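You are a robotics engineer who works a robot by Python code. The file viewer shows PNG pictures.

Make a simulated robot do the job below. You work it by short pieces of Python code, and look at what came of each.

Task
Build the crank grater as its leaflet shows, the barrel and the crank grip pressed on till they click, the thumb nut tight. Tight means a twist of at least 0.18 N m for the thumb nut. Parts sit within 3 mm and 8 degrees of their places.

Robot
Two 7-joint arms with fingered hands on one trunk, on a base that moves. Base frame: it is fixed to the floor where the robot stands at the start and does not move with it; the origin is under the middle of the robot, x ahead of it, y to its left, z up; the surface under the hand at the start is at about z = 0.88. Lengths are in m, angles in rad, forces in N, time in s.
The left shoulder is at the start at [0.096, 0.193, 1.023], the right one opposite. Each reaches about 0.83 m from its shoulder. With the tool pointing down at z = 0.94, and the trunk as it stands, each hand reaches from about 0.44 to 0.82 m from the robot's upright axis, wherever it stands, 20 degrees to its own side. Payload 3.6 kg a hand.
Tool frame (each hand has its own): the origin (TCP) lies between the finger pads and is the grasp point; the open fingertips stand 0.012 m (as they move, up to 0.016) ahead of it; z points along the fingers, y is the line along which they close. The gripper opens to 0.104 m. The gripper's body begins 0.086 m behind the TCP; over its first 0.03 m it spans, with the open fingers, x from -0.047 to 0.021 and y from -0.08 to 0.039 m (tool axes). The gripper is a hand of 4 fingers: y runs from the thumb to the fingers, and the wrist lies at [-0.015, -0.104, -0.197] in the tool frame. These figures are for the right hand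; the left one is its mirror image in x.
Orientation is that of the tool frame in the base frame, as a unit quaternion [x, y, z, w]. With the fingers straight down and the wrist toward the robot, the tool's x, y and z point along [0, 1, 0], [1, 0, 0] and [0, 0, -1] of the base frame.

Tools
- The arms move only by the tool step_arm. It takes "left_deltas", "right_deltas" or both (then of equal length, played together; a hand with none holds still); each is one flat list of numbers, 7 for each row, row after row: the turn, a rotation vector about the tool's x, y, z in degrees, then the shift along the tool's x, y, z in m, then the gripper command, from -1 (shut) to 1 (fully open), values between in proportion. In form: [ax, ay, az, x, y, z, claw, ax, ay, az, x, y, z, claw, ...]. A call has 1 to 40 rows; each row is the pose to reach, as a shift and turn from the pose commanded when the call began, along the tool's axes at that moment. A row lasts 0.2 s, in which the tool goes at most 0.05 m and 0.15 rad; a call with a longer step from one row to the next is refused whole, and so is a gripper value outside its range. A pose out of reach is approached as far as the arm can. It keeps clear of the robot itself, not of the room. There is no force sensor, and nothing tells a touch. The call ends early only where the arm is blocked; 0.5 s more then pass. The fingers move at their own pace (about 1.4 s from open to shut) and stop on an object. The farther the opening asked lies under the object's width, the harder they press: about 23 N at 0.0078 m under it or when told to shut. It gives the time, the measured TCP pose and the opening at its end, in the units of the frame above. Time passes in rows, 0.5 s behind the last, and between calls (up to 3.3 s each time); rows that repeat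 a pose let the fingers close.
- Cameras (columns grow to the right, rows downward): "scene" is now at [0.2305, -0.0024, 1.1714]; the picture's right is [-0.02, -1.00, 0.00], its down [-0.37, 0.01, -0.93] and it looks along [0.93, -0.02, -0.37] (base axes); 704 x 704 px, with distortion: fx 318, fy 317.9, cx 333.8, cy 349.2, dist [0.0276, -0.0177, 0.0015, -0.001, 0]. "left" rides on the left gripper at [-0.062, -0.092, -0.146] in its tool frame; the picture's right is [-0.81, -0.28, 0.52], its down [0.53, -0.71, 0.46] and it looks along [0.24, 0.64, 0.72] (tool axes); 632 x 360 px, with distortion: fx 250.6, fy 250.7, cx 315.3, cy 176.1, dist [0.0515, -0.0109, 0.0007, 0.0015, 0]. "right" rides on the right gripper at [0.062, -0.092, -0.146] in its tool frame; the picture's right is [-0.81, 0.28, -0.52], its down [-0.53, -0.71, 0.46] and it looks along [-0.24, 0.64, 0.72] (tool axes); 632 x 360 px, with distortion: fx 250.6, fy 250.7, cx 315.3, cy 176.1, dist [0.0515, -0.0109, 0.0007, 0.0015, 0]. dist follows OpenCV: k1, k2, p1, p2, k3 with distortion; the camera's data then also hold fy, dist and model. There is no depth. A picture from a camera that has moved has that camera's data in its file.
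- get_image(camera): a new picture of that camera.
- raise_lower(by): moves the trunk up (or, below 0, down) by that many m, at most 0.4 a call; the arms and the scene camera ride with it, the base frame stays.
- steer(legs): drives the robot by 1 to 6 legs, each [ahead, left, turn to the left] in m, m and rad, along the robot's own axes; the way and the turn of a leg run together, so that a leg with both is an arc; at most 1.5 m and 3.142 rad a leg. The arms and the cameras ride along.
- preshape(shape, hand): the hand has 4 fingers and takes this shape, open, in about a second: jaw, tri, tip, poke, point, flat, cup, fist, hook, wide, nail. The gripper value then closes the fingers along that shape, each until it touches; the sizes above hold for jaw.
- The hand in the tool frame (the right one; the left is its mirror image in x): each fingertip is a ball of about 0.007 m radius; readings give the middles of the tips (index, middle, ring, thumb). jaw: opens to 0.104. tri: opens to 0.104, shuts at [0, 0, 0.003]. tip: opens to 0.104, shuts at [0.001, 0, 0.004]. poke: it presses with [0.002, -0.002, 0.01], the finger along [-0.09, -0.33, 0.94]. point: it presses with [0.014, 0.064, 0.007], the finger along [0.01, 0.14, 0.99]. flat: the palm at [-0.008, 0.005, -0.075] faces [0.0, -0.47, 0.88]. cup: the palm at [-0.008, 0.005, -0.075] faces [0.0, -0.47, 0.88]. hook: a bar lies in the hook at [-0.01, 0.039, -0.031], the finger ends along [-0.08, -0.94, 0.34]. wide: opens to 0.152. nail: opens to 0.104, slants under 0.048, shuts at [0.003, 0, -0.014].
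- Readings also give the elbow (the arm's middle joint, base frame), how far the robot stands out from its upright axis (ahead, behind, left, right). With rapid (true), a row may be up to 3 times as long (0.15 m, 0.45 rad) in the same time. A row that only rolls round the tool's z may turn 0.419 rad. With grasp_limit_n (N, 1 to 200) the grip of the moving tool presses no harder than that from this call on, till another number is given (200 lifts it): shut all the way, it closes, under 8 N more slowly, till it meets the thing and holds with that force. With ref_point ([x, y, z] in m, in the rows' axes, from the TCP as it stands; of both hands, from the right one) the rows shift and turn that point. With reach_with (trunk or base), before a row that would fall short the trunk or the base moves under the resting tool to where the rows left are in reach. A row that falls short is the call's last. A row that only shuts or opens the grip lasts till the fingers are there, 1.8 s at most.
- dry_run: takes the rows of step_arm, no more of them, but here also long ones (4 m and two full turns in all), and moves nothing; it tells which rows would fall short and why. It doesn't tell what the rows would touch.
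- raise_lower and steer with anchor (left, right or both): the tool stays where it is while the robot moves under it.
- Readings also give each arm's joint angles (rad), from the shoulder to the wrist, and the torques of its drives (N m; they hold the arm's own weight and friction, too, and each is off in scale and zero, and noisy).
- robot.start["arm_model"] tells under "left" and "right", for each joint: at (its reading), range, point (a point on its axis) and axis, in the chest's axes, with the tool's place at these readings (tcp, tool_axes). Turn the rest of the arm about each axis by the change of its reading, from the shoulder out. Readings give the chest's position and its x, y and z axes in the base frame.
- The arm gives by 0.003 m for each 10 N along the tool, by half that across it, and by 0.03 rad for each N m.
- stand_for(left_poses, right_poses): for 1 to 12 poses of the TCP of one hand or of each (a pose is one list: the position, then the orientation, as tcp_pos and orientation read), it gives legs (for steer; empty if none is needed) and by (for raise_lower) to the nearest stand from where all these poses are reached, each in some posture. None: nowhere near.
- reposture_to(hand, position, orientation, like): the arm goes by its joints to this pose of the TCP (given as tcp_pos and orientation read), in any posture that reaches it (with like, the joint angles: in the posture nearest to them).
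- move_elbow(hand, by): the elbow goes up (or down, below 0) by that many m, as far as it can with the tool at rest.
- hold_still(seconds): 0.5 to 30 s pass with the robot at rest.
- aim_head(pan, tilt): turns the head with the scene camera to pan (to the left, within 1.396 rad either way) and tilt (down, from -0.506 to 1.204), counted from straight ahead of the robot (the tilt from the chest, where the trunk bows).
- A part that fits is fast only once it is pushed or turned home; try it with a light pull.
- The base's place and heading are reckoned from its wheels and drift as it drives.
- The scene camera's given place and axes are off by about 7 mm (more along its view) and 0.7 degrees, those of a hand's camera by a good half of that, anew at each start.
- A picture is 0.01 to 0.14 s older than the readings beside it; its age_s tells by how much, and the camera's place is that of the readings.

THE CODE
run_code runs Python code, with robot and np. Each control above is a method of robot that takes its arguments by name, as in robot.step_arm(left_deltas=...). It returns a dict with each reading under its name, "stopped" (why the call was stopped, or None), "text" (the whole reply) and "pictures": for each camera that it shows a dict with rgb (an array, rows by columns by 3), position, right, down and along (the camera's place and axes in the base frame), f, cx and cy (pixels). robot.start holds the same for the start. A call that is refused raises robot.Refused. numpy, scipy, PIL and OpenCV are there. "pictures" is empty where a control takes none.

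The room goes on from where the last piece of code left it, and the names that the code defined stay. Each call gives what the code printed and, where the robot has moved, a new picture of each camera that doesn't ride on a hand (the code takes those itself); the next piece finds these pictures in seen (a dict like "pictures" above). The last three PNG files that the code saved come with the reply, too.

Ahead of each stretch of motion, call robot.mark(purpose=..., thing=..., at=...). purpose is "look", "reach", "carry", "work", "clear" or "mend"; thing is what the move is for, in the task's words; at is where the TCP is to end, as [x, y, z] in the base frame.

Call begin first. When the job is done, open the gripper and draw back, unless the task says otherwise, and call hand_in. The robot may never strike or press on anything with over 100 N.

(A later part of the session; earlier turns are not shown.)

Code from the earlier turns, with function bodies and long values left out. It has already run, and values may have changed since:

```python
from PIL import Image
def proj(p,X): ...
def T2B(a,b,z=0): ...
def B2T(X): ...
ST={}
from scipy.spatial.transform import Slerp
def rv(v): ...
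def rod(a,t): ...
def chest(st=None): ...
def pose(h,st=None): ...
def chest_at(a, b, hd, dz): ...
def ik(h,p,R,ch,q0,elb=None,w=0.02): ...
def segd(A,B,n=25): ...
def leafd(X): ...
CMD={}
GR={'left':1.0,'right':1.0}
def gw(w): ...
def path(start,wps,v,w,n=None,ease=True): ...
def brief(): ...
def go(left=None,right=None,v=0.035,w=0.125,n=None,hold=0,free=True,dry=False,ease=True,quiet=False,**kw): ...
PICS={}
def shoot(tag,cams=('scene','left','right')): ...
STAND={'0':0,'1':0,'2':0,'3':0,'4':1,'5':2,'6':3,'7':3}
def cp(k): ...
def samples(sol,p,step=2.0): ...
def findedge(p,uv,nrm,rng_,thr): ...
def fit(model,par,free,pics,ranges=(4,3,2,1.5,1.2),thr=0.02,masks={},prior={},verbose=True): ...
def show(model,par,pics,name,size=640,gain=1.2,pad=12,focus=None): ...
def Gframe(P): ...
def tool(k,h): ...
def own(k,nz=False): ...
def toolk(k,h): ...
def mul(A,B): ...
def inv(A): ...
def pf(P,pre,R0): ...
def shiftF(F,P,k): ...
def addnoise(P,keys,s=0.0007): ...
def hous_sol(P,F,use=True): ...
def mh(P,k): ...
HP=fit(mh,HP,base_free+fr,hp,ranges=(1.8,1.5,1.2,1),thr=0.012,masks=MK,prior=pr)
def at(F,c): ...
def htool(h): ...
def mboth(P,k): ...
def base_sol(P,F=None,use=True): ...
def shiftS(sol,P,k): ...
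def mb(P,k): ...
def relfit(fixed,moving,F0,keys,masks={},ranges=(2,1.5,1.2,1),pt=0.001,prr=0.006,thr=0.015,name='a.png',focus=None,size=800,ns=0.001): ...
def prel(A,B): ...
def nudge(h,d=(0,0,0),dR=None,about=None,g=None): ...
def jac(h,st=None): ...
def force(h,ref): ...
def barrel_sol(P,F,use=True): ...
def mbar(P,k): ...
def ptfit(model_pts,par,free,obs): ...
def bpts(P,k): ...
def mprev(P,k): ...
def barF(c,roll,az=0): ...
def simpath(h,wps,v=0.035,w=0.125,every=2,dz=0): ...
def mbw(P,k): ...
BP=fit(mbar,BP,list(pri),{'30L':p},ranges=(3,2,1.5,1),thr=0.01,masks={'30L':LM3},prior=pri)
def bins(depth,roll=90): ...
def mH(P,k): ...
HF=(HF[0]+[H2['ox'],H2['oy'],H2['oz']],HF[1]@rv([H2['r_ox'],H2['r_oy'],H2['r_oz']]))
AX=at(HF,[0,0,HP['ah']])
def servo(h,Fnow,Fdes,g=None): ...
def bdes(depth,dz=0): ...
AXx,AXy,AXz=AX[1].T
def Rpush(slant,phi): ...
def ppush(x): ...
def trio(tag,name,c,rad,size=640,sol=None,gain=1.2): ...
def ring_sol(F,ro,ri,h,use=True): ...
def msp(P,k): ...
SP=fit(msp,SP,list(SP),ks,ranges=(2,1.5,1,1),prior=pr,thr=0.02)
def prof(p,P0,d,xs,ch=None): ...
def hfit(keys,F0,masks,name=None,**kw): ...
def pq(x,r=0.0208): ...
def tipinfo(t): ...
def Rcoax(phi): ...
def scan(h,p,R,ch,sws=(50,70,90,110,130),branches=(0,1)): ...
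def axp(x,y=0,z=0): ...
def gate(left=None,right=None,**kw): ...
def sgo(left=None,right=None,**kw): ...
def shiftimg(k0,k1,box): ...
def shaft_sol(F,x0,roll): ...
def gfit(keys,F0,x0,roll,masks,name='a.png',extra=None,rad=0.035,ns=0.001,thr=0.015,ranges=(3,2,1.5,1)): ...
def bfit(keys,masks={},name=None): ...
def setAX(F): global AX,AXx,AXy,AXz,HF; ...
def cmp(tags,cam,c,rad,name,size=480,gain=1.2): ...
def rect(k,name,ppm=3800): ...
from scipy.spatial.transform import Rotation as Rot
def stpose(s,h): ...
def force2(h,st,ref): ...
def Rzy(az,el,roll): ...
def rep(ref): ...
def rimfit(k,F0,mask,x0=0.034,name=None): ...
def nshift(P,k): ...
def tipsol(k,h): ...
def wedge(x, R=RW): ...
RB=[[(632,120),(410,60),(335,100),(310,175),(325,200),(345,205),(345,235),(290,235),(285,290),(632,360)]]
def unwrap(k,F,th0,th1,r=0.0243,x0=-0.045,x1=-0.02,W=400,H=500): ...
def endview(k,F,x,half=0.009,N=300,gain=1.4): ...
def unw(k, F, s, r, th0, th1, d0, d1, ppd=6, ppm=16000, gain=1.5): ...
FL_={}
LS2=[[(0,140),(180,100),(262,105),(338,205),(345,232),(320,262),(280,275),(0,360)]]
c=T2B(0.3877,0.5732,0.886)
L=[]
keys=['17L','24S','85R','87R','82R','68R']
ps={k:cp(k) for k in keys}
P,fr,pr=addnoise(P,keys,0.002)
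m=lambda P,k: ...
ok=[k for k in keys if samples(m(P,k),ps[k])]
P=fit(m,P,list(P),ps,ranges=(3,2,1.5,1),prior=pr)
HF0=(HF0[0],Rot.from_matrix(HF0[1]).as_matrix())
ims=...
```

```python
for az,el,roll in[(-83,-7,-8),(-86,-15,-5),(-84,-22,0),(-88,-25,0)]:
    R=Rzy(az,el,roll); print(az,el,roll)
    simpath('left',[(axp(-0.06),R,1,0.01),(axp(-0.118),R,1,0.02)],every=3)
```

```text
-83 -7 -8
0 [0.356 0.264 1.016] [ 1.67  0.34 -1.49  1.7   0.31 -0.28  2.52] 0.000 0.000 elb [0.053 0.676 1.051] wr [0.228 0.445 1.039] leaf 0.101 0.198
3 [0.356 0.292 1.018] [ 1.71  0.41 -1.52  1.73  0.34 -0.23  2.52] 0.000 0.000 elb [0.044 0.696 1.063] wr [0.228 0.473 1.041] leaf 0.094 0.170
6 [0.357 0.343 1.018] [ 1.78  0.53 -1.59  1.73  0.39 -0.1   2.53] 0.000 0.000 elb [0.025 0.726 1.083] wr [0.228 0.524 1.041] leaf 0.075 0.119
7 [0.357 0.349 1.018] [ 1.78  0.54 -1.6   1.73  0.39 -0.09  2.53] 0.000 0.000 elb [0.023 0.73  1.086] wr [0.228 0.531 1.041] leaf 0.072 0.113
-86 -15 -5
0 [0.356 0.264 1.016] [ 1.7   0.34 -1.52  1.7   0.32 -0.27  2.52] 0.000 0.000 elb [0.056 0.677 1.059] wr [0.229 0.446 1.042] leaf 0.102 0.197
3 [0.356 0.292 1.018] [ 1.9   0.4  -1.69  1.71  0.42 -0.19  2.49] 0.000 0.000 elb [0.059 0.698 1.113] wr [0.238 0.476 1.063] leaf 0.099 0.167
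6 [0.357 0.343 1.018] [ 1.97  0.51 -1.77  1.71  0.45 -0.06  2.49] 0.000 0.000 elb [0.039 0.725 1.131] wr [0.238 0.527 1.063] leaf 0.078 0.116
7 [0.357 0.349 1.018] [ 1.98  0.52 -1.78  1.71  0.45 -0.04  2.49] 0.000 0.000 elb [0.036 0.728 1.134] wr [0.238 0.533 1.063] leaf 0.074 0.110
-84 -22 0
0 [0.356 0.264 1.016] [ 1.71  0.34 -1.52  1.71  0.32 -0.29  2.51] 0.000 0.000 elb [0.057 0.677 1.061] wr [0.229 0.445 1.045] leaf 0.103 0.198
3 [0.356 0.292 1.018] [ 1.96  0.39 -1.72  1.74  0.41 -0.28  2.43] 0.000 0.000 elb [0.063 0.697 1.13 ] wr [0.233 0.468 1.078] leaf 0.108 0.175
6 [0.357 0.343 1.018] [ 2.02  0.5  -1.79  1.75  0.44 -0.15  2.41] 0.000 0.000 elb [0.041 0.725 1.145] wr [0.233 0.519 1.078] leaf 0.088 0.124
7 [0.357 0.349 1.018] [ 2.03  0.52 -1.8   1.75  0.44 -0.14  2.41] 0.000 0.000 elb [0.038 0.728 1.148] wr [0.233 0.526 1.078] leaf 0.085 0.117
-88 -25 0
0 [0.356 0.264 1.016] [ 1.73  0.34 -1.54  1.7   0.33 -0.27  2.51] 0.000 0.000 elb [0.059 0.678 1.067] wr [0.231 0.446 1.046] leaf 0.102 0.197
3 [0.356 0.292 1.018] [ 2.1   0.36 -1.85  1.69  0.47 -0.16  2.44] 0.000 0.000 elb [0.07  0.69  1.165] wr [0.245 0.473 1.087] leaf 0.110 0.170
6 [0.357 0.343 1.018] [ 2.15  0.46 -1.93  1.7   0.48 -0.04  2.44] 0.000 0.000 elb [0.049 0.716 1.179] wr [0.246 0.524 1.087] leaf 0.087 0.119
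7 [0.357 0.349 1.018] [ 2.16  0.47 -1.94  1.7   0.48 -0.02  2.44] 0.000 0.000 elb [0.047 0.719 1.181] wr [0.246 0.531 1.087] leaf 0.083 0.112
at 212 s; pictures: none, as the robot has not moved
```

```python
def simpath2(h,wps,ch,q0=None,every=3,v=0.035,w=0.125):
    pl=path((*pose(h),GR[h]),wps,v,w); q=np.array(ST[h+'_joint angles']) if q0 is None else q0
    c0=chest(); 
    for s in np.linspace(0,1,6)[1:]:
        ci=(c0[0]*(1-s)+ch[0]*s,Slerp([0,1],Rot.from_matrix([c0[1],ch[1]]))(s).as_matrix()); q=ik(h,*pose(h),ci,q)[0]
    for i,(p,R,g) in enumerate(pl):
        q,e,er,pts=ik(h,p,R,ch,q)
        if i%every==0 or i==len(pl)-1: print(i,np.round(B2T(p),3),np.round(q,2),'%.3f %.3f'%(e,er),'elb',np.round(B2T(pts[3]),3),'wr',np.round(B2T(pts[5]),3),'leaf %.3f %.3f'%(leafd(segd(pts[3],pts[5])).min(),leafd(segd(pts[5],p)).min()))
    return q
ch=chest_at(-0.19,0.305,0.35,-0.065)
for az,el,roll in[(-85,-12,-5),(-83,-15,0)]:
    R=Rzy(az,el,roll); print(az,el,roll)
    simpath2('left',[(axp(-0.06),R,1,0.01),(axp(-0.125),R,1,0.02)],ch)
simpath2('right',[(axp(0.06),Rcoax(-104),1)],ch)
print('now'); R=Rzy(-82,-15,0); simpath('left',[(axp(-0.06),R,1,0.01),(axp(-0.115),R,1,0.02)],every=3)
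```

```text
-85 -12 -5
0 [0.356 0.263 1.016] [ 1.39  0.25 -1.54  1.41  0.23 -0.05  2.49] 0.000 0.000 elb [0.02  0.638 1.098] wr [0.229 0.445 1.04 ] leaf 0.137 0.198
3 [0.356 0.289 1.017] [ 1.49  0.3  -1.63  1.42  0.25  0.01  2.5 ] 0.000 0.000 elb [0.023 0.657 1.124] wr [0.234 0.473 1.052] leaf 0.123 0.170
6 [0.357 0.338 1.018] [ 1.54  0.4  -1.68  1.42  0.26  0.11  2.52] 0.000 0.000 elb [0.011 0.683 1.139] wr [0.235 0.522 1.053] leaf 0.094 0.122
8 [0.357 0.356 1.018] [ 1.55  0.43 -1.7   1.41  0.26  0.15  2.53] 0.000 0.000 elb [0.006 0.692 1.144] wr [0.235 0.54  1.053] leaf 0.081 0.103
-83 -15 0
0 [0.356 0.263 1.016] [ 1.38  0.25 -1.53  1.41  0.22 -0.05  2.48] 0.000 0.000 elb [0.02  0.638 1.096] wr [0.228 0.445 1.041] leaf 0.138 0.199
3 [0.356 0.289 1.017] [ 1.45  0.31 -1.58  1.45  0.18 -0.04  2.44] 0.000 0.000 elb [0.018 0.658 1.116] wr [0.229 0.469 1.053] leaf 0.126 0.174
6 [0.357 0.338 1.018] [ 1.5   0.41 -1.62  1.45  0.2   0.05  2.45] 0.000 0.000 elb [0.005 0.685 1.13 ] wr [0.229 0.518 1.054] leaf 0.099 0.125
8 [0.357 0.356 1.018] [ 1.51  0.44 -1.64  1.44  0.2   0.09  2.46] 0.000 0.000 elb [0.    0.694 1.135] wr [0.229 0.536 1.054] leaf 0.086 0.107
0 [0.355 0.165 1.017] [ 0.53  1.08 -0.09  1.5  -1.18  1.4  -1.31] 0.000 0.000 elb [ 0.063 -0.1    1.103] wr [ 0.344 -0.032  1.122] leaf 0.679 0.496
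3 [0.355 0.171 1.018] [ 0.66  1.06 -0.19  1.41 -1.15  1.52 -1.12] 0.000 0.000 elb [ 0.08  -0.088  1.103] wr [ 0.363 -0.027  1.123] leaf 0.676 0.491
4 [0.355 0.171 1.018] [ 0.68  1.06 -0.2   1.4  -1.14  1.54 -1.1 ] 0.000 0.000 elb [ 0.083 -0.086  1.103] wr [ 0.365 -0.026  1.123] leaf 0.676 0.490
now
0 [0.356 0.264 1.016] [ 1.69  0.34 -1.5   1.71  0.3  -0.29  2.51] 0.000 0.000 elb [0.055 0.676 1.054] wr [0.228 0.445 1.041] leaf 0.102 0.199
3 [0.356 0.291 1.018] [ 1.77  0.41 -1.56  1.75  0.28 -0.28  2.45] 0.000 0.000 elb [0.05  0.697 1.079] wr [0.226 0.469 1.054] leaf 0.100 0.174
6 [0.357 0.34  1.018] [ 1.83  0.52 -1.61  1.76  0.32 -0.17  2.45] 0.000 0.000 elb [0.03  0.726 1.096] wr [0.226 0.518 1.054] leaf 0.082 0.125
7 [0.357 0.346 1.018] [ 1.83  0.54 -1.62  1.76  0.33 -0.15  2.45] 0.000 0.000 elb [0.027 0.73  1.098] wr [0.226 0.524 1.054] leaf 0.080 0.119
at 212 s; pictures: none, as the robot has not moved
```

```python
RG=Rzy(-84,-13,0)
def gripL(x): return axp(x)-RG@np.array([0,-0.0005,0.003])
robot.mark(purpose='mend',thing='barrel (lift it clear)',at=[float(x) for x in gripL(-0.057)])
sgo(left=[(axp(-0.05),RG,-1,0.012),(gripL(-0.057),RG,gw(0.03),0.006)],right=[nudge('right',d=-AXx*0.002,dR=rod(-AXx,np.radians(17)),about=axp(0.065))],free=False,w=0.08,quiet=True,grasp_limit_n=6)
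shoot('98'); STAND['98']=6; brief()
FL_['98'],_=rimfit('98L',HF,LS2); FL_['97'],_=rimfit('97L',HF,LS2)
Image.fromarray(np.hstack([unw(t+'L',FL_[t],s,0.025,80,190,-0.004,0.016) for t,s in[('84',0.0085),('97',0.004),('98',0.006)]])).save('a.png')
```

```text
left T [0.355  0.2916 1.0189] cmd-meas mm [ 1.4 -0.3 -0.6] 0.22deg w 0.0243 q [1.766, 0.41, -1.564, 1.717, 0.304, -0.201, 2.435] elb [0.049 0.698 1.077] leaf 0.095
right T [0.3558 0.1665 1.0159] cmd-meas mm [ 0.   1.4 -0.6] 0.22deg w 0.0026 q [0.815, 1.222, -0.112, 1.562, -0.981, 1.566, -1.018] elb [ 0.096 -0.107  1.07 ] leaf 0.681
ox=-1.01(0.29)  oy=1.76(0.32)  oz=1.13(0.12)  r_ox=-0.09(0.18)  r_oy=0.28(0.12)  r_oz=1.10(0.12)  x0=34.00(4.00)
    98L 331 / 429 med 0.36
ox=1.23(0.20)  oy=0.13(0.32)  oz=0.81(0.10)  r_ox=0.54(0.11)  r_oy=-0.36(0.12)  r_oz=1.05(0.14)  x0=34.00(4.00)
    97L 285 / 457 med 0.24
at 214 s; pictures: scene, a.png
```

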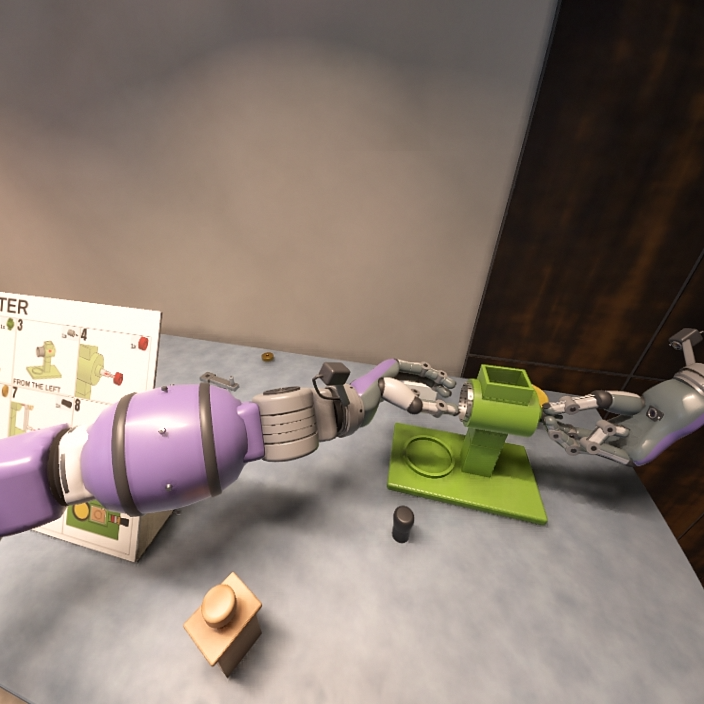

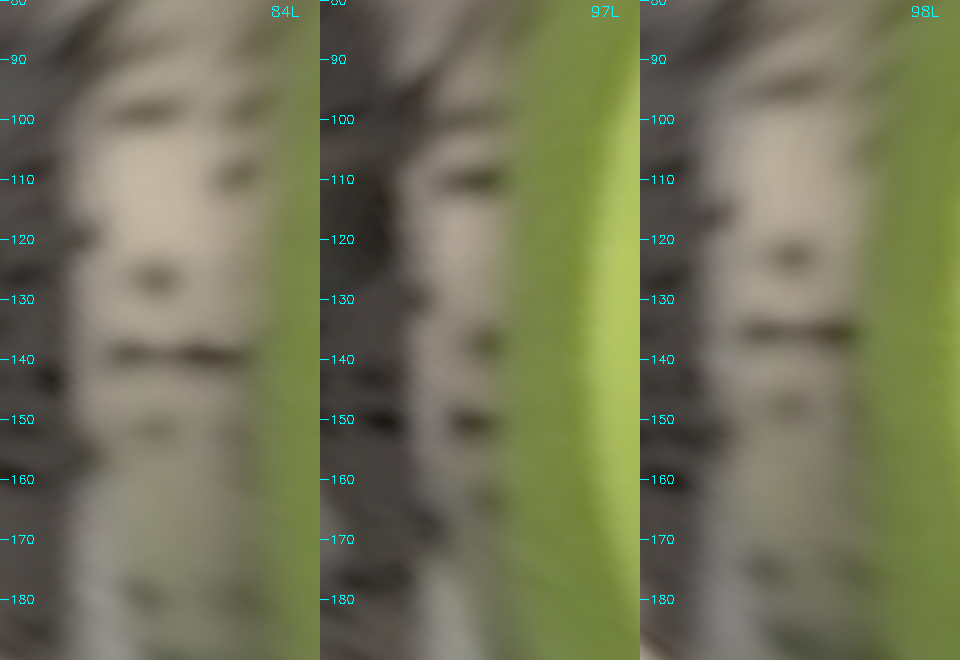

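```python
p,R=CMD['right']; GR['right']=gw(0.024); R2=rod(-AXx,np.radians(-15))@R
sgo(left=[nudge('left',g=gw(0.074))],right=[(p+AXx*0.001,R,gw(0.024),0.0008),(p+AXx*0.018,R,gw(0.024),0.012),(p+AXx*0.030,R2,gw(0.01),0.008)],free=False,quiet=True,grasp_limit_n=10)
go(right=[nudge('right',g=-1)],free=False,quiet=True,grasp_limit_n=10); ft=np.array(ST['right_fingertips']); print(ft,ST['left_grip_width'])
shoot('99'); STAND['99']=6
RD=[[(632,120),(410,98),(322,150),(312,185),(300,205),(285,225),(280,270),(330,320),(632,360)]]
F6,P6=gfit(['99S','99L','99R'],HF,0.028,0.0,{'99L':[[(0,140),(180,100),(262,95),(345,140),(360,190),(365,230),(345,262),(345,300),(0,360)]],'99R':RD,'99S':[[(440,380),(475,380),(475,430),(440,430)]]},name='a.png',rad=0.05)
setAX(F6)
```

```text
[[ 0.0084  0.0023  0.0041]
 [-0.0089  0.0021  0.0046]
 [-0.0247 -0.0071 -0.0566]
 [-0.0004 -0.0063  0.0022]] 0.0753
ox=-0.37(0.61)  oy=0.07(0.60)  oz=-0.02(0.52)  r_ox=0.37(0.10)  r_oy=0.39(0.10)  r_oz=0.77(0.09)  x0=28.38(0.46)  r_roll=7.18(5.08)  n_99Sx=-0.19(0.74)  n_99Sy=-0.47(0.59)  n_99Sz=0.62(0.62)  n_99Lx=0.16(0.62)  n_99Ly=1.20(0.61)  n_99Lz=0.80(0.53)  n_99Rx=-0.06(0.61)  n_99Ry=-0.71(0.63)  n_99Rz=-1.44(0.53)
    99S 196 / 291 med 0.21    99L 229 / 447 med 0.34    99R 257 / 389 med 0.24
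AX [0.3551 0.231  1.0176] dir [ 0.38 -0.38]
at 218 s; pictures: scene, a.png
```

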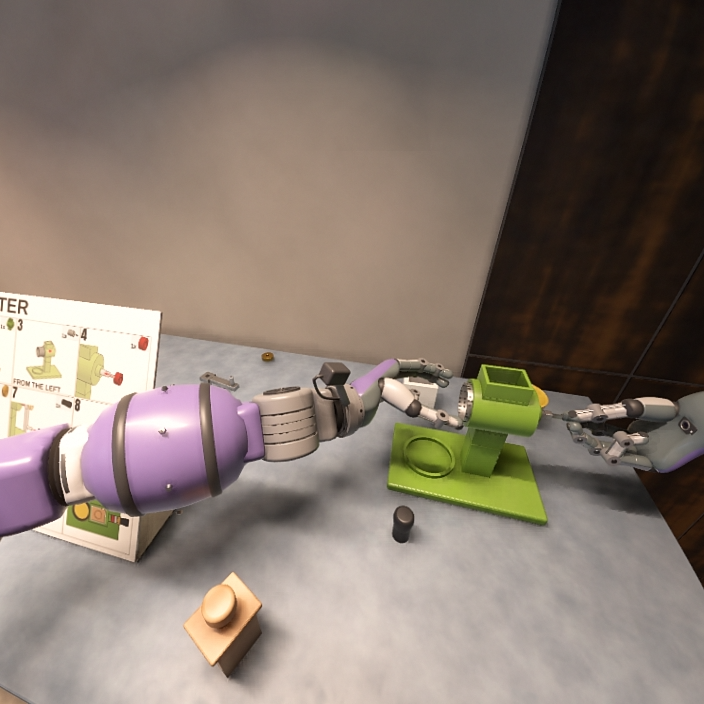

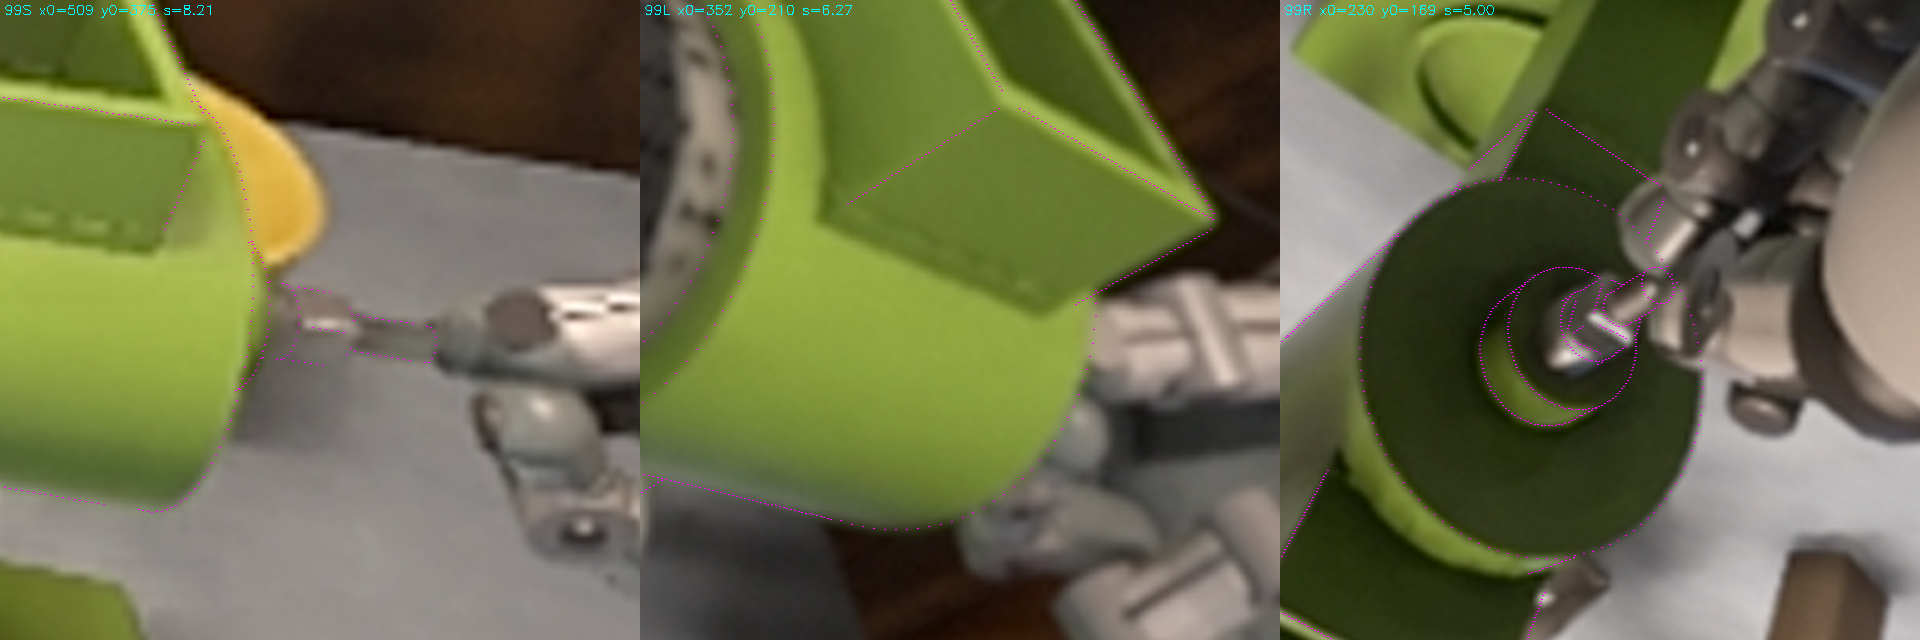

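```python
Fn=toolk('99R','right'); R=Fn[1]; off=nshift(P6,'99R')-R@np.array([ft[3][0],ft[3][1]*0.6,0])
w1=servo('right',Fn,(axp(0.089)+off,R)); w2=servo('right',Fn,(axp(0.0625)+off,R))
wL=servo('left',toolk('99L','left'),(gripL(-0.057)+nshift(P6,'99L'),RG),g=gw(0.066))
sgo(left=[wL],right=[(*w1,0.006),(*w2,0.006)],free=False,quiet=True)
shoot('100'); STAND['100']=6
go(left=[nudge('left',g=-1)],free=False,quiet=True,grasp_limit_n=12); print(ST['left_fingertips']); brief()
shoot('101'); STAND['101']=6
trio('100','a.png',axp(-0.055),0.055); trio('101','b.png',axp(-0.055),0.055)
```

```text
[[-0.0089, 0.0298, 0.0036], [0.0072, 0.0311, 0.0036], [0.0251, -0.0066, -0.0567], [0.0008, -0.0338, 0.0026]]
left T [0.3551 0.2933 1.0188] cmd-meas mm [ 0.  -0.3 -0.4] 0.05deg w 0.049 q [1.756, 0.417, -1.553, 1.73, 0.295, -0.209, 2.429] elb [0.047 0.699 1.075] leaf 0.095
right T [0.3575 0.1663 1.0121] cmd-meas mm [ 0.6  1.8 -0.9] 0.29deg w 0.0 q [0.569, 1.257, 0.082, 1.684, -1.035, 1.372, -1.206] elb [ 0.073 -0.121  1.073] leaf 0.677
at 224 s; pictures: scene, a.png, b.png
```

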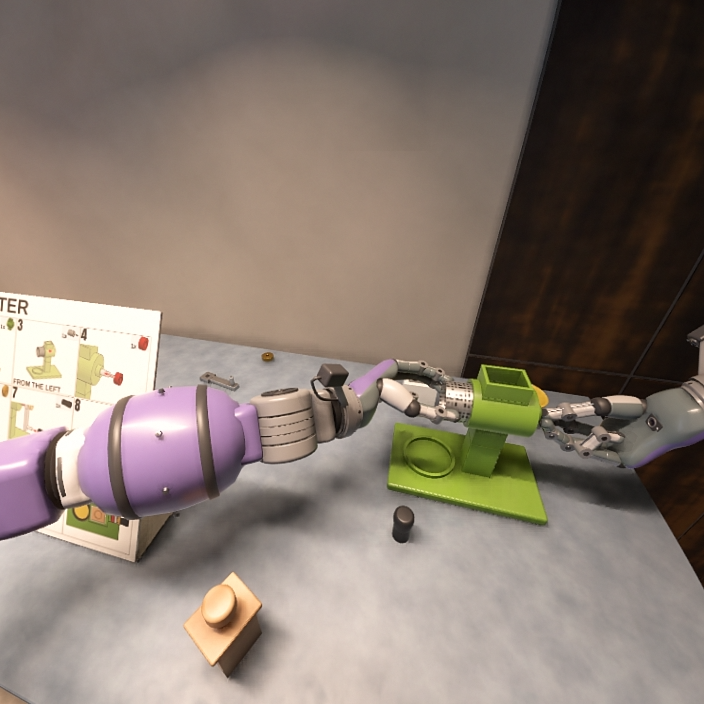

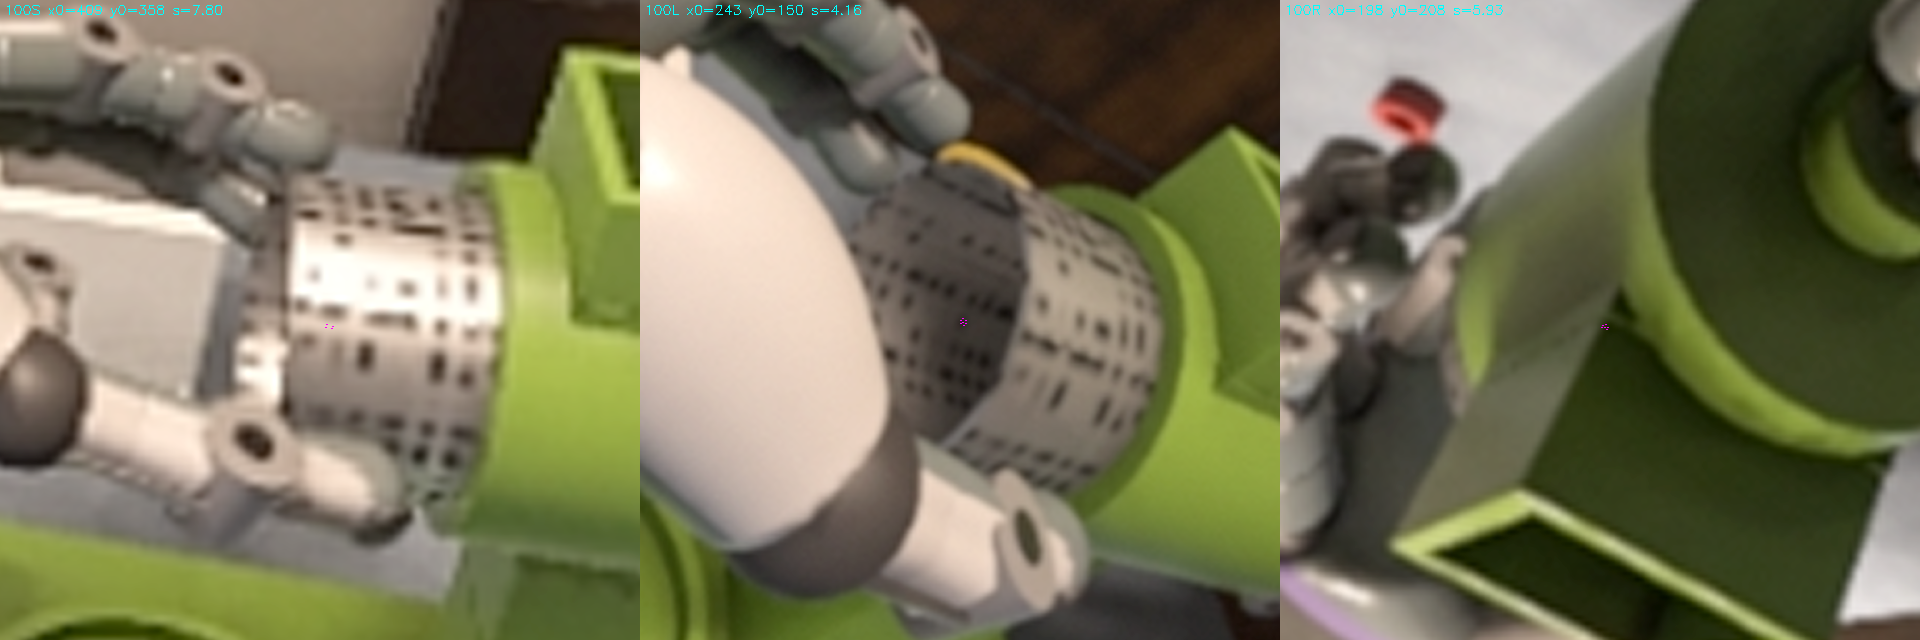

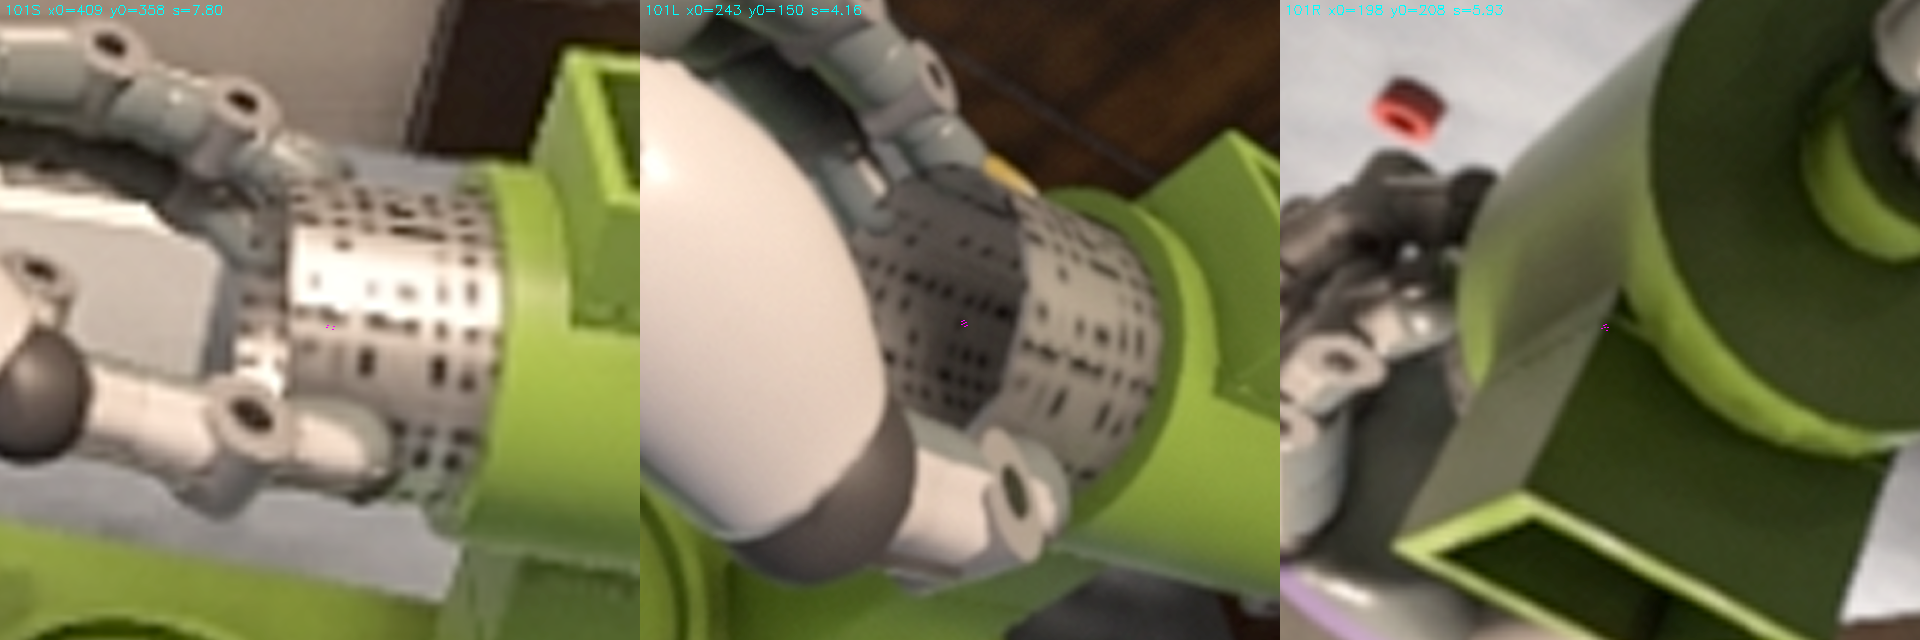

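```python
p,R=CMD['left']; GR['left']=gw(0.06)
go(left=[(p+AXx*0.0002,R,gw(0.06),0.0001),(p+AXx*0.0047,R,gw(0.06),0.003)],free=False,quiet=True,grasp_limit_n=14)
go(left=[nudge('left',g=-1)],free=False,quiet=True,grasp_limit_n=14); print(ST['left_fingertips']); brief()
shoot('102'); STAND['102']=6
trio('102','b.png',axp(-0.055),0.055)
```

```text
[[-0.0094, 0.0291, 0.0037], [0.0087, 0.0305, 0.0049], [0.0254, -0.0064, -0.0573], [-0.0005, -0.0338, 0.0028]]
left T [0.3555 0.2883 1.0191] cmd-meas mm [-0.3 -0.  -0.7] 0.05deg w 0.0467 q [1.751, 0.407, -1.55, 1.728, 0.293, -0.22, 2.428] elb [0.048 0.696 1.073] leaf 0.096
right T [0.3574 0.1663 1.0121] cmd-meas mm [ 0.7  1.9 -0.9] 0.21deg w 0.0 q [0.569, 1.257, 0.082, 1.684, -1.035, 1.372, -1.206] elb [ 0.073 -0.121  1.073] leaf 0.677
at 232 s; pictures: scene, b.png
```

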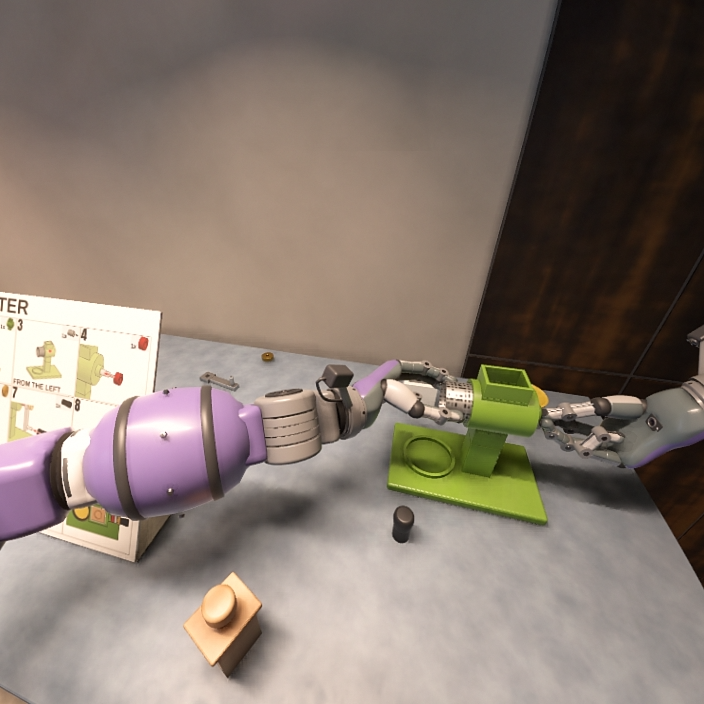

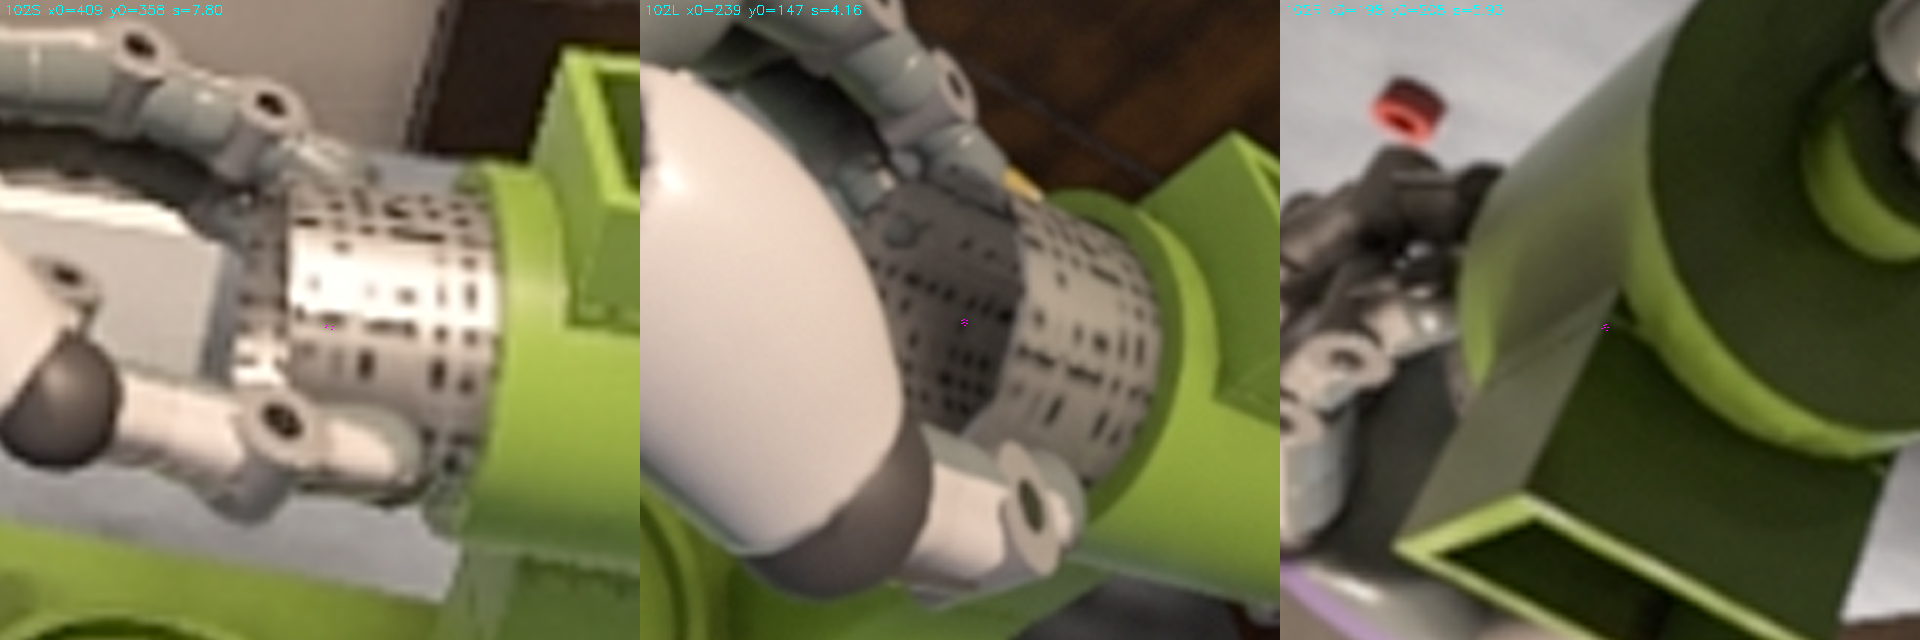

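```python
robot.mark(purpose='mend',thing='barrel (lift it clear)',at=[float(x) for x in CMD['left'][0]-AXx*0.055])
p,R=CMD['right']; dp=R@np.array([ft[3][0]+0.0005,ft[3][1]*0.6-0.001,0]); GR['right']=gw(0.038)
wl=[(*nudge('left',d=-AXx*0.055),0.006)]; simpath('left',wl,every=4)
refL=ST
sgo(left=wl,right=[(p+AXx*0.001+dp,R,gw(0.038),0.0008),(p-AXx*0.009+dp,R,gw(0.036),0.003)],free=False,quiet=True,grasp_limit_n=14); brief(); print(force2('left',ST,refL),ST['left_fingertips'])
shoot('103'); STAND['103']=6
trio('103','b.png',axp(-0.07),0.075)
```

```text
0 [0.355 0.291 1.019] [ 1.76  0.41 -1.55  1.72  0.3  -0.21  2.43] 0.000 0.000 elb [0.048 0.697 1.075] wr [0.23  0.474 1.048] leaf 0.095 0.169
4 [0.355 0.314 1.019] [ 1.78  0.47 -1.58  1.73  0.31 -0.16  2.43] 0.000 0.000 elb [0.039 0.712 1.082] wr [0.23  0.497 1.048] leaf 0.087 0.146
8 [0.355 0.337 1.019] [ 1.8   0.52 -1.6   1.73  0.33 -0.11  2.43] 0.000 0.000 elb [0.029 0.725 1.09 ] wr [0.23  0.52  1.048] leaf 0.078 0.123
10 [0.355 0.343 1.019] [ 1.81  0.53 -1.61  1.73  0.33 -0.09  2.43] 0.000 0.000 elb [0.027 0.728 1.092] wr [0.23  0.526 1.048] leaf 0.075 0.117
left T [0.3542 0.3431 1.0186] cmd-meas mm [0.6 0.1 0.2] 0.10deg w 0.0456 q [1.808, 0.538, -1.606, 1.742, 0.354, -0.098, 2.409] elb [0.026 0.729 1.092] leaf 0.076
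right T [0.357  0.1771 1.0176] cmd-meas mm [ 1.   0.1 -1.5] 0.33deg w 0.0361 q [0.613, 1.257, 0.045, 1.703, -1.042, 1.36, -1.173] elb [ 0.077 -0.119  1.074] leaf 0.667
[-0.7  1.3  2.3] [[-0.0096, 0.0281, 0.0046], [0.0087, 0.0305, 0.0049], [0.0261, -0.0039, -0.0653], [0.0009, -0.0323, 0.0028]]
at 236 s; pictures: scene, b.png
```

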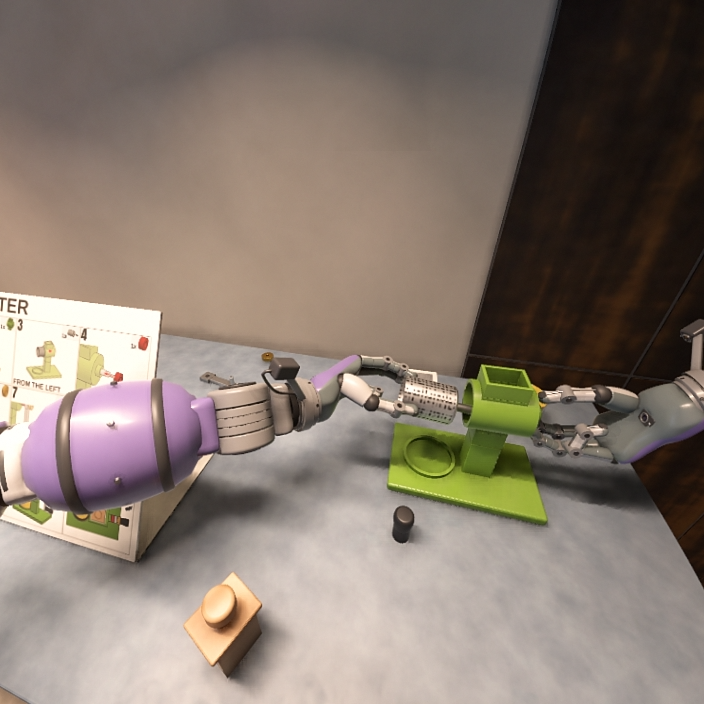

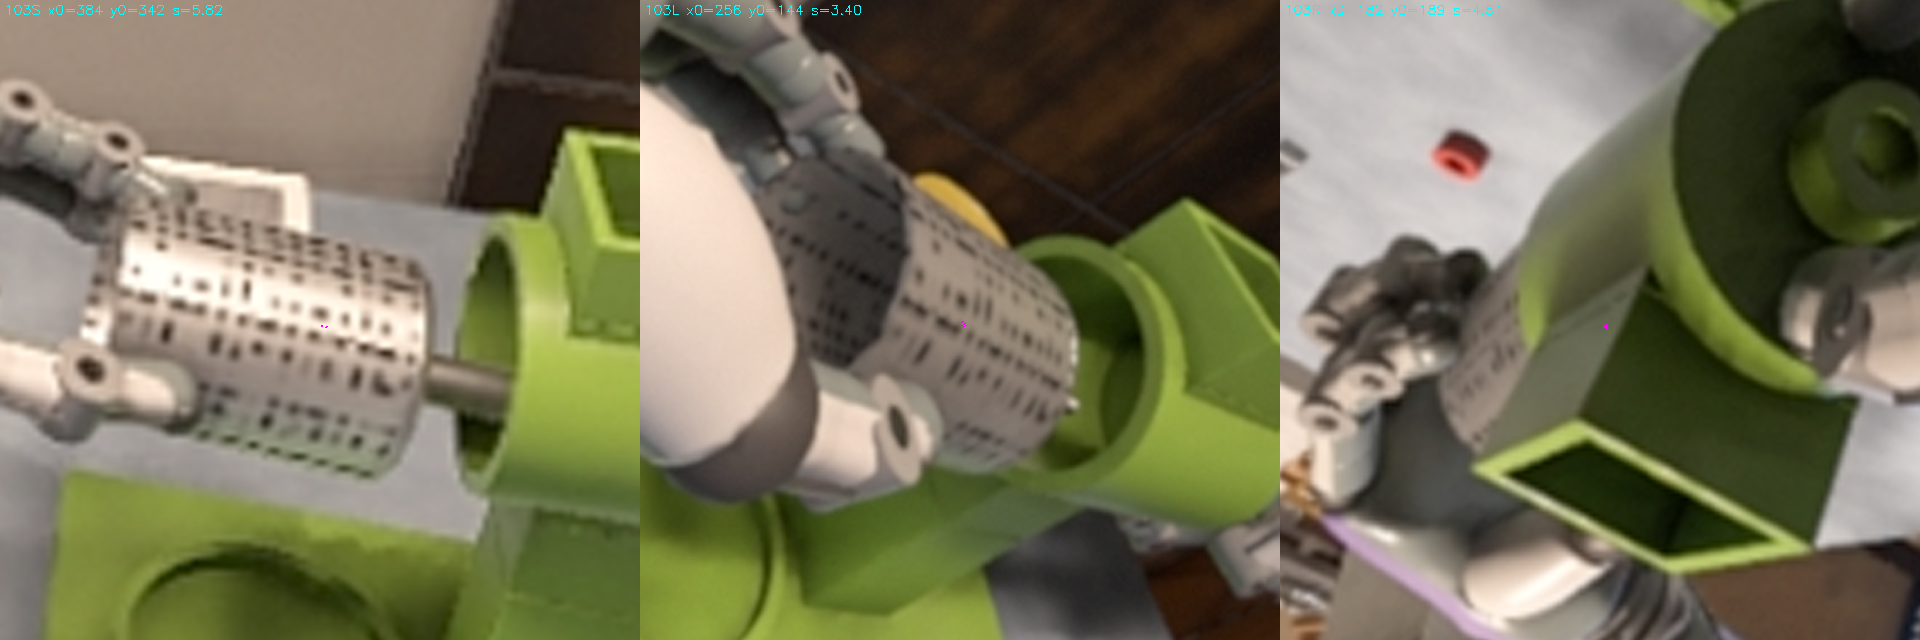

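```python
LG=[[(0,140),(180,100),(262,120),(310,150),(332,195),(310,195),(290,200),(300,245),(330,255),(335,285),(300,300),(0,360)]]
SG=[[(380,350),(418,370),(418,381),(400,382),(398,400),(418,402),(420,418),(380,425)],[(535,380),(704,380),(704,470),(530,470)]]
Fh,Ph=gfit(['103S','103L','103R'],HF,-0.05,0,{'103L':[[(0,140),(180,100),(262,120),(330,150),(378,230),(372,280),(300,300),(0,360)]],'103R':RB+[[(180,240),(232,245),(235,270),(222,295),(180,300)]],'103S':SG},name=None)
setAX(Fh)
B0=(axp(-0.052,-0.002,-0.003),HF[1]@rv([0,0.05,-0.03]))
mov=lambda F:barrel_sol(BP,F)
B1=relfit(hous_sol(HP,HF),mov,B0,['103S','103L','103R'],masks={'103L':LG,'103S':SG,'103R':RB+[[(180,240),(228,245),(215,280),(212,320),(180,320)]]},ranges=(4,3,2,1.5,1),pt=0.004,prr=0.06,size=640,focus=(axp(-0.07),0.07))
prel(AX,B1)
```

```text
ox=0.48(0.61)  oy=-0.03(0.59)  oz=-0.18(0.52)  r_ox=0.27(0.08)  r_oy=-0.20(0.09)  r_oz=0.42(0.08)  x0=-45.40(0.54)  r_roll=-2.85(14.80)  n_103Sx=-0.22(0.72)  n_103Sy=-0.70(0.58)  n_103Sz=0.46(0.61)  n_103Lx=0.03(0.62)  n_103Ly=1.22(0.62)  n_103Lz=0.85(0.52)  n_103Rx=0.31(0.60)  n_103Ry=-0.53(0.59)  n_103Rz=-1.48(0.52)
    103S 223 / 260 med 0.26    103L 316 / 444 med 0.37    103R 289 / 391 med 0.23
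AX [0.3553 0.2311 1.0174] dir [ 0.79 -0.18]
mx=-0.78(0.22)  my=3.08(0.27)  mz=-3.81(0.19)  r_mx=0.02(3.43)  r_my=4.64(0.20)  r_mz=3.08(0.23)  n_103Sx=-0.45(0.57)  n_103Sy=-0.67(0.12)  n_103Sz=0.57(0.41)  n_103Lx=-0.14(0.22)  n_103Ly=1.46(0.31)  n_103Lz=0.87(0.13)  n_103Rx=0.32(0.13)  n_103Ry=-0.54(0.24)  n_103Rz=-1.48(0.11)
    103S 286 / 374 med 0.24    103L 403 / 525 med 0.37    103R 305 / 417 med 0.23
rel mm [-55.17  -2.12  -6.82] deg [0.17 7.5  1.36]
at 236 s; pictures: a.png
```

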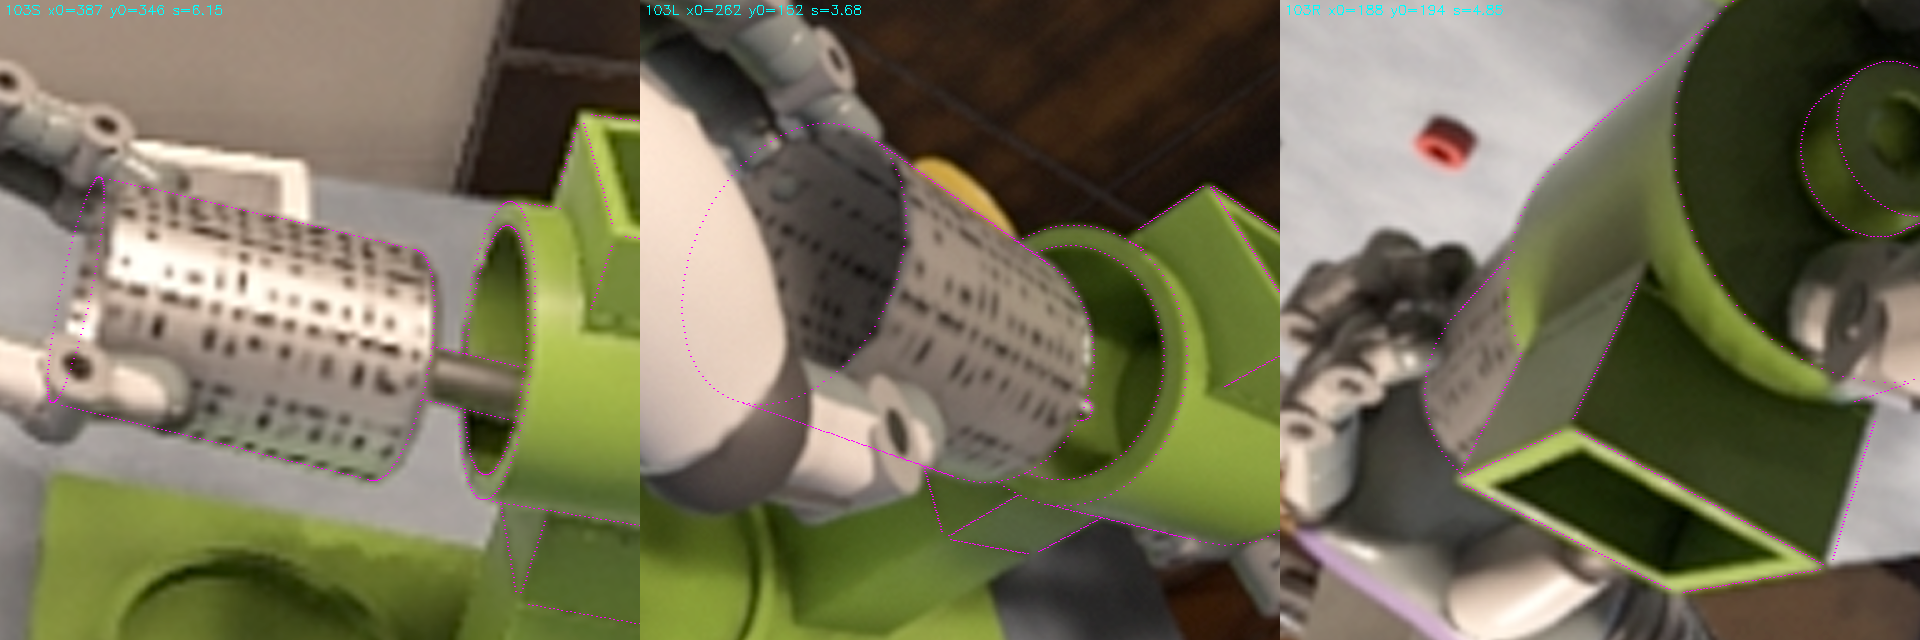

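```python
robot.mark(purpose='carry',thing='barrel',at=[float(x) for x in axp(-0.098)])
wl=[servo('left',B1,(axp(-0.042),AX[1]))]; simpath('left',wl,every=1,v=0.006,w=0.04)
sgo(left=wl,free=False,v=0.006,w=0.04,quiet=True); brief()
shoot('104'); STAND['104']=6
MB=lambda t:{t+'L':LG,t+'S':[[(u+dx,v+dx*0.15) for u,v in SG[0]],SG[1]],t+'R':RB+[[(180,240),(228,245),(215,280),(212,320),(180,320)]]}
dx=10
B2=relfit(hous_sol(HP,HF),mov,(axp(-0.042),AX[1]),['104S','104L','104R'],masks=MB('104'),ranges=(3,2,1.5,1),pt=0.002,prr=0.03,size=640,focus=(axp(-0.06),0.07))
prel(AX,B2)
Fb=at(B2,[0,0,-HP['ah']]); Image.fromarray(np.hstack([unw(k,Fb,0.0355,0.025,80,190,-0.004,0.03) for k in['104L','104S']])).save('b.png')
```

```text
0 [0.355 0.341 1.019] [ 1.79  0.53 -1.59  1.72  0.35 -0.08  2.41] 0.000 0.000 elb [0.027 0.726 1.087] wr [0.231 0.525 1.045] leaf 0.074 0.118
1 [0.356 0.338 1.018] [ 1.75  0.52 -1.56  1.7   0.35 -0.05  2.41] 0.000 0.000 elb [0.027 0.723 1.077] wr [0.233 0.524 1.038] leaf 0.072 0.121
2 [0.357 0.334 1.018] [ 1.72  0.5  -1.53  1.68  0.34 -0.03  2.41] 0.000 0.000 elb [0.027 0.718 1.068] wr [0.235 0.521 1.031] leaf 0.071 0.124
3 [0.358 0.332 1.018] [ 1.69  0.49 -1.51  1.67  0.34 -0.01  2.4 ] 0.000 0.000 elb [0.027 0.715 1.061] wr [0.237 0.52  1.026] leaf 0.069 0.126
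4 [0.358 0.331 1.018] [ 1.68  0.49 -1.51  1.66  0.34  0.    2.4 ] 0.000 0.000 elb [0.027 0.714 1.058] wr [0.238 0.519 1.023] leaf 0.069 0.127
left T [0.3574 0.329  1.0181] cmd-meas mm [ 1.   1.6 -0. ] 0.51deg w 0.0445 q [1.691, 0.489, -1.517, 1.665, 0.347, 0.0, 2.403] elb [0.027 0.714 1.06 ] leaf 0.070
right T [0.357  0.1768 1.0177] cmd-meas mm [ 0.9  0.4 -1.6] 0.31deg w 0.0361 q [0.613, 1.257, 0.045, 1.703, -1.042, 1.36, -1.173] elb [ 0.076 -0.119  1.074] leaf 0.668
mx=1.07(0.24)  my=-1.92(0.28)  mz=-0.14(0.16)  r_mx=-0.01(1.72)  r_my=0.12(0.16)  r_mz=-0.08(0.23)  n_104Sx=-0.51(0.59)  n_104Sy=-0.66(0.13)  n_104Sz=0.61(0.42)  n_104Lx=0.24(0.23)  n_104Ly=3.31(0.36)  n_104Lz=1.60(0.11)  n_104Rx=0.26(0.13)  n_104Ry=-0.42(0.25)  n_104Rz=-1.58(0.11)
    104S 253 / 343 med 0.25    104L 390 / 525 med 0.32    104R 299 / 413 med 0.23
rel mm [-39.89   0.62  -0.14] deg [-0.01  0.12 -0.08]
at 237 s; pictures: scene, a.png, b.png
```

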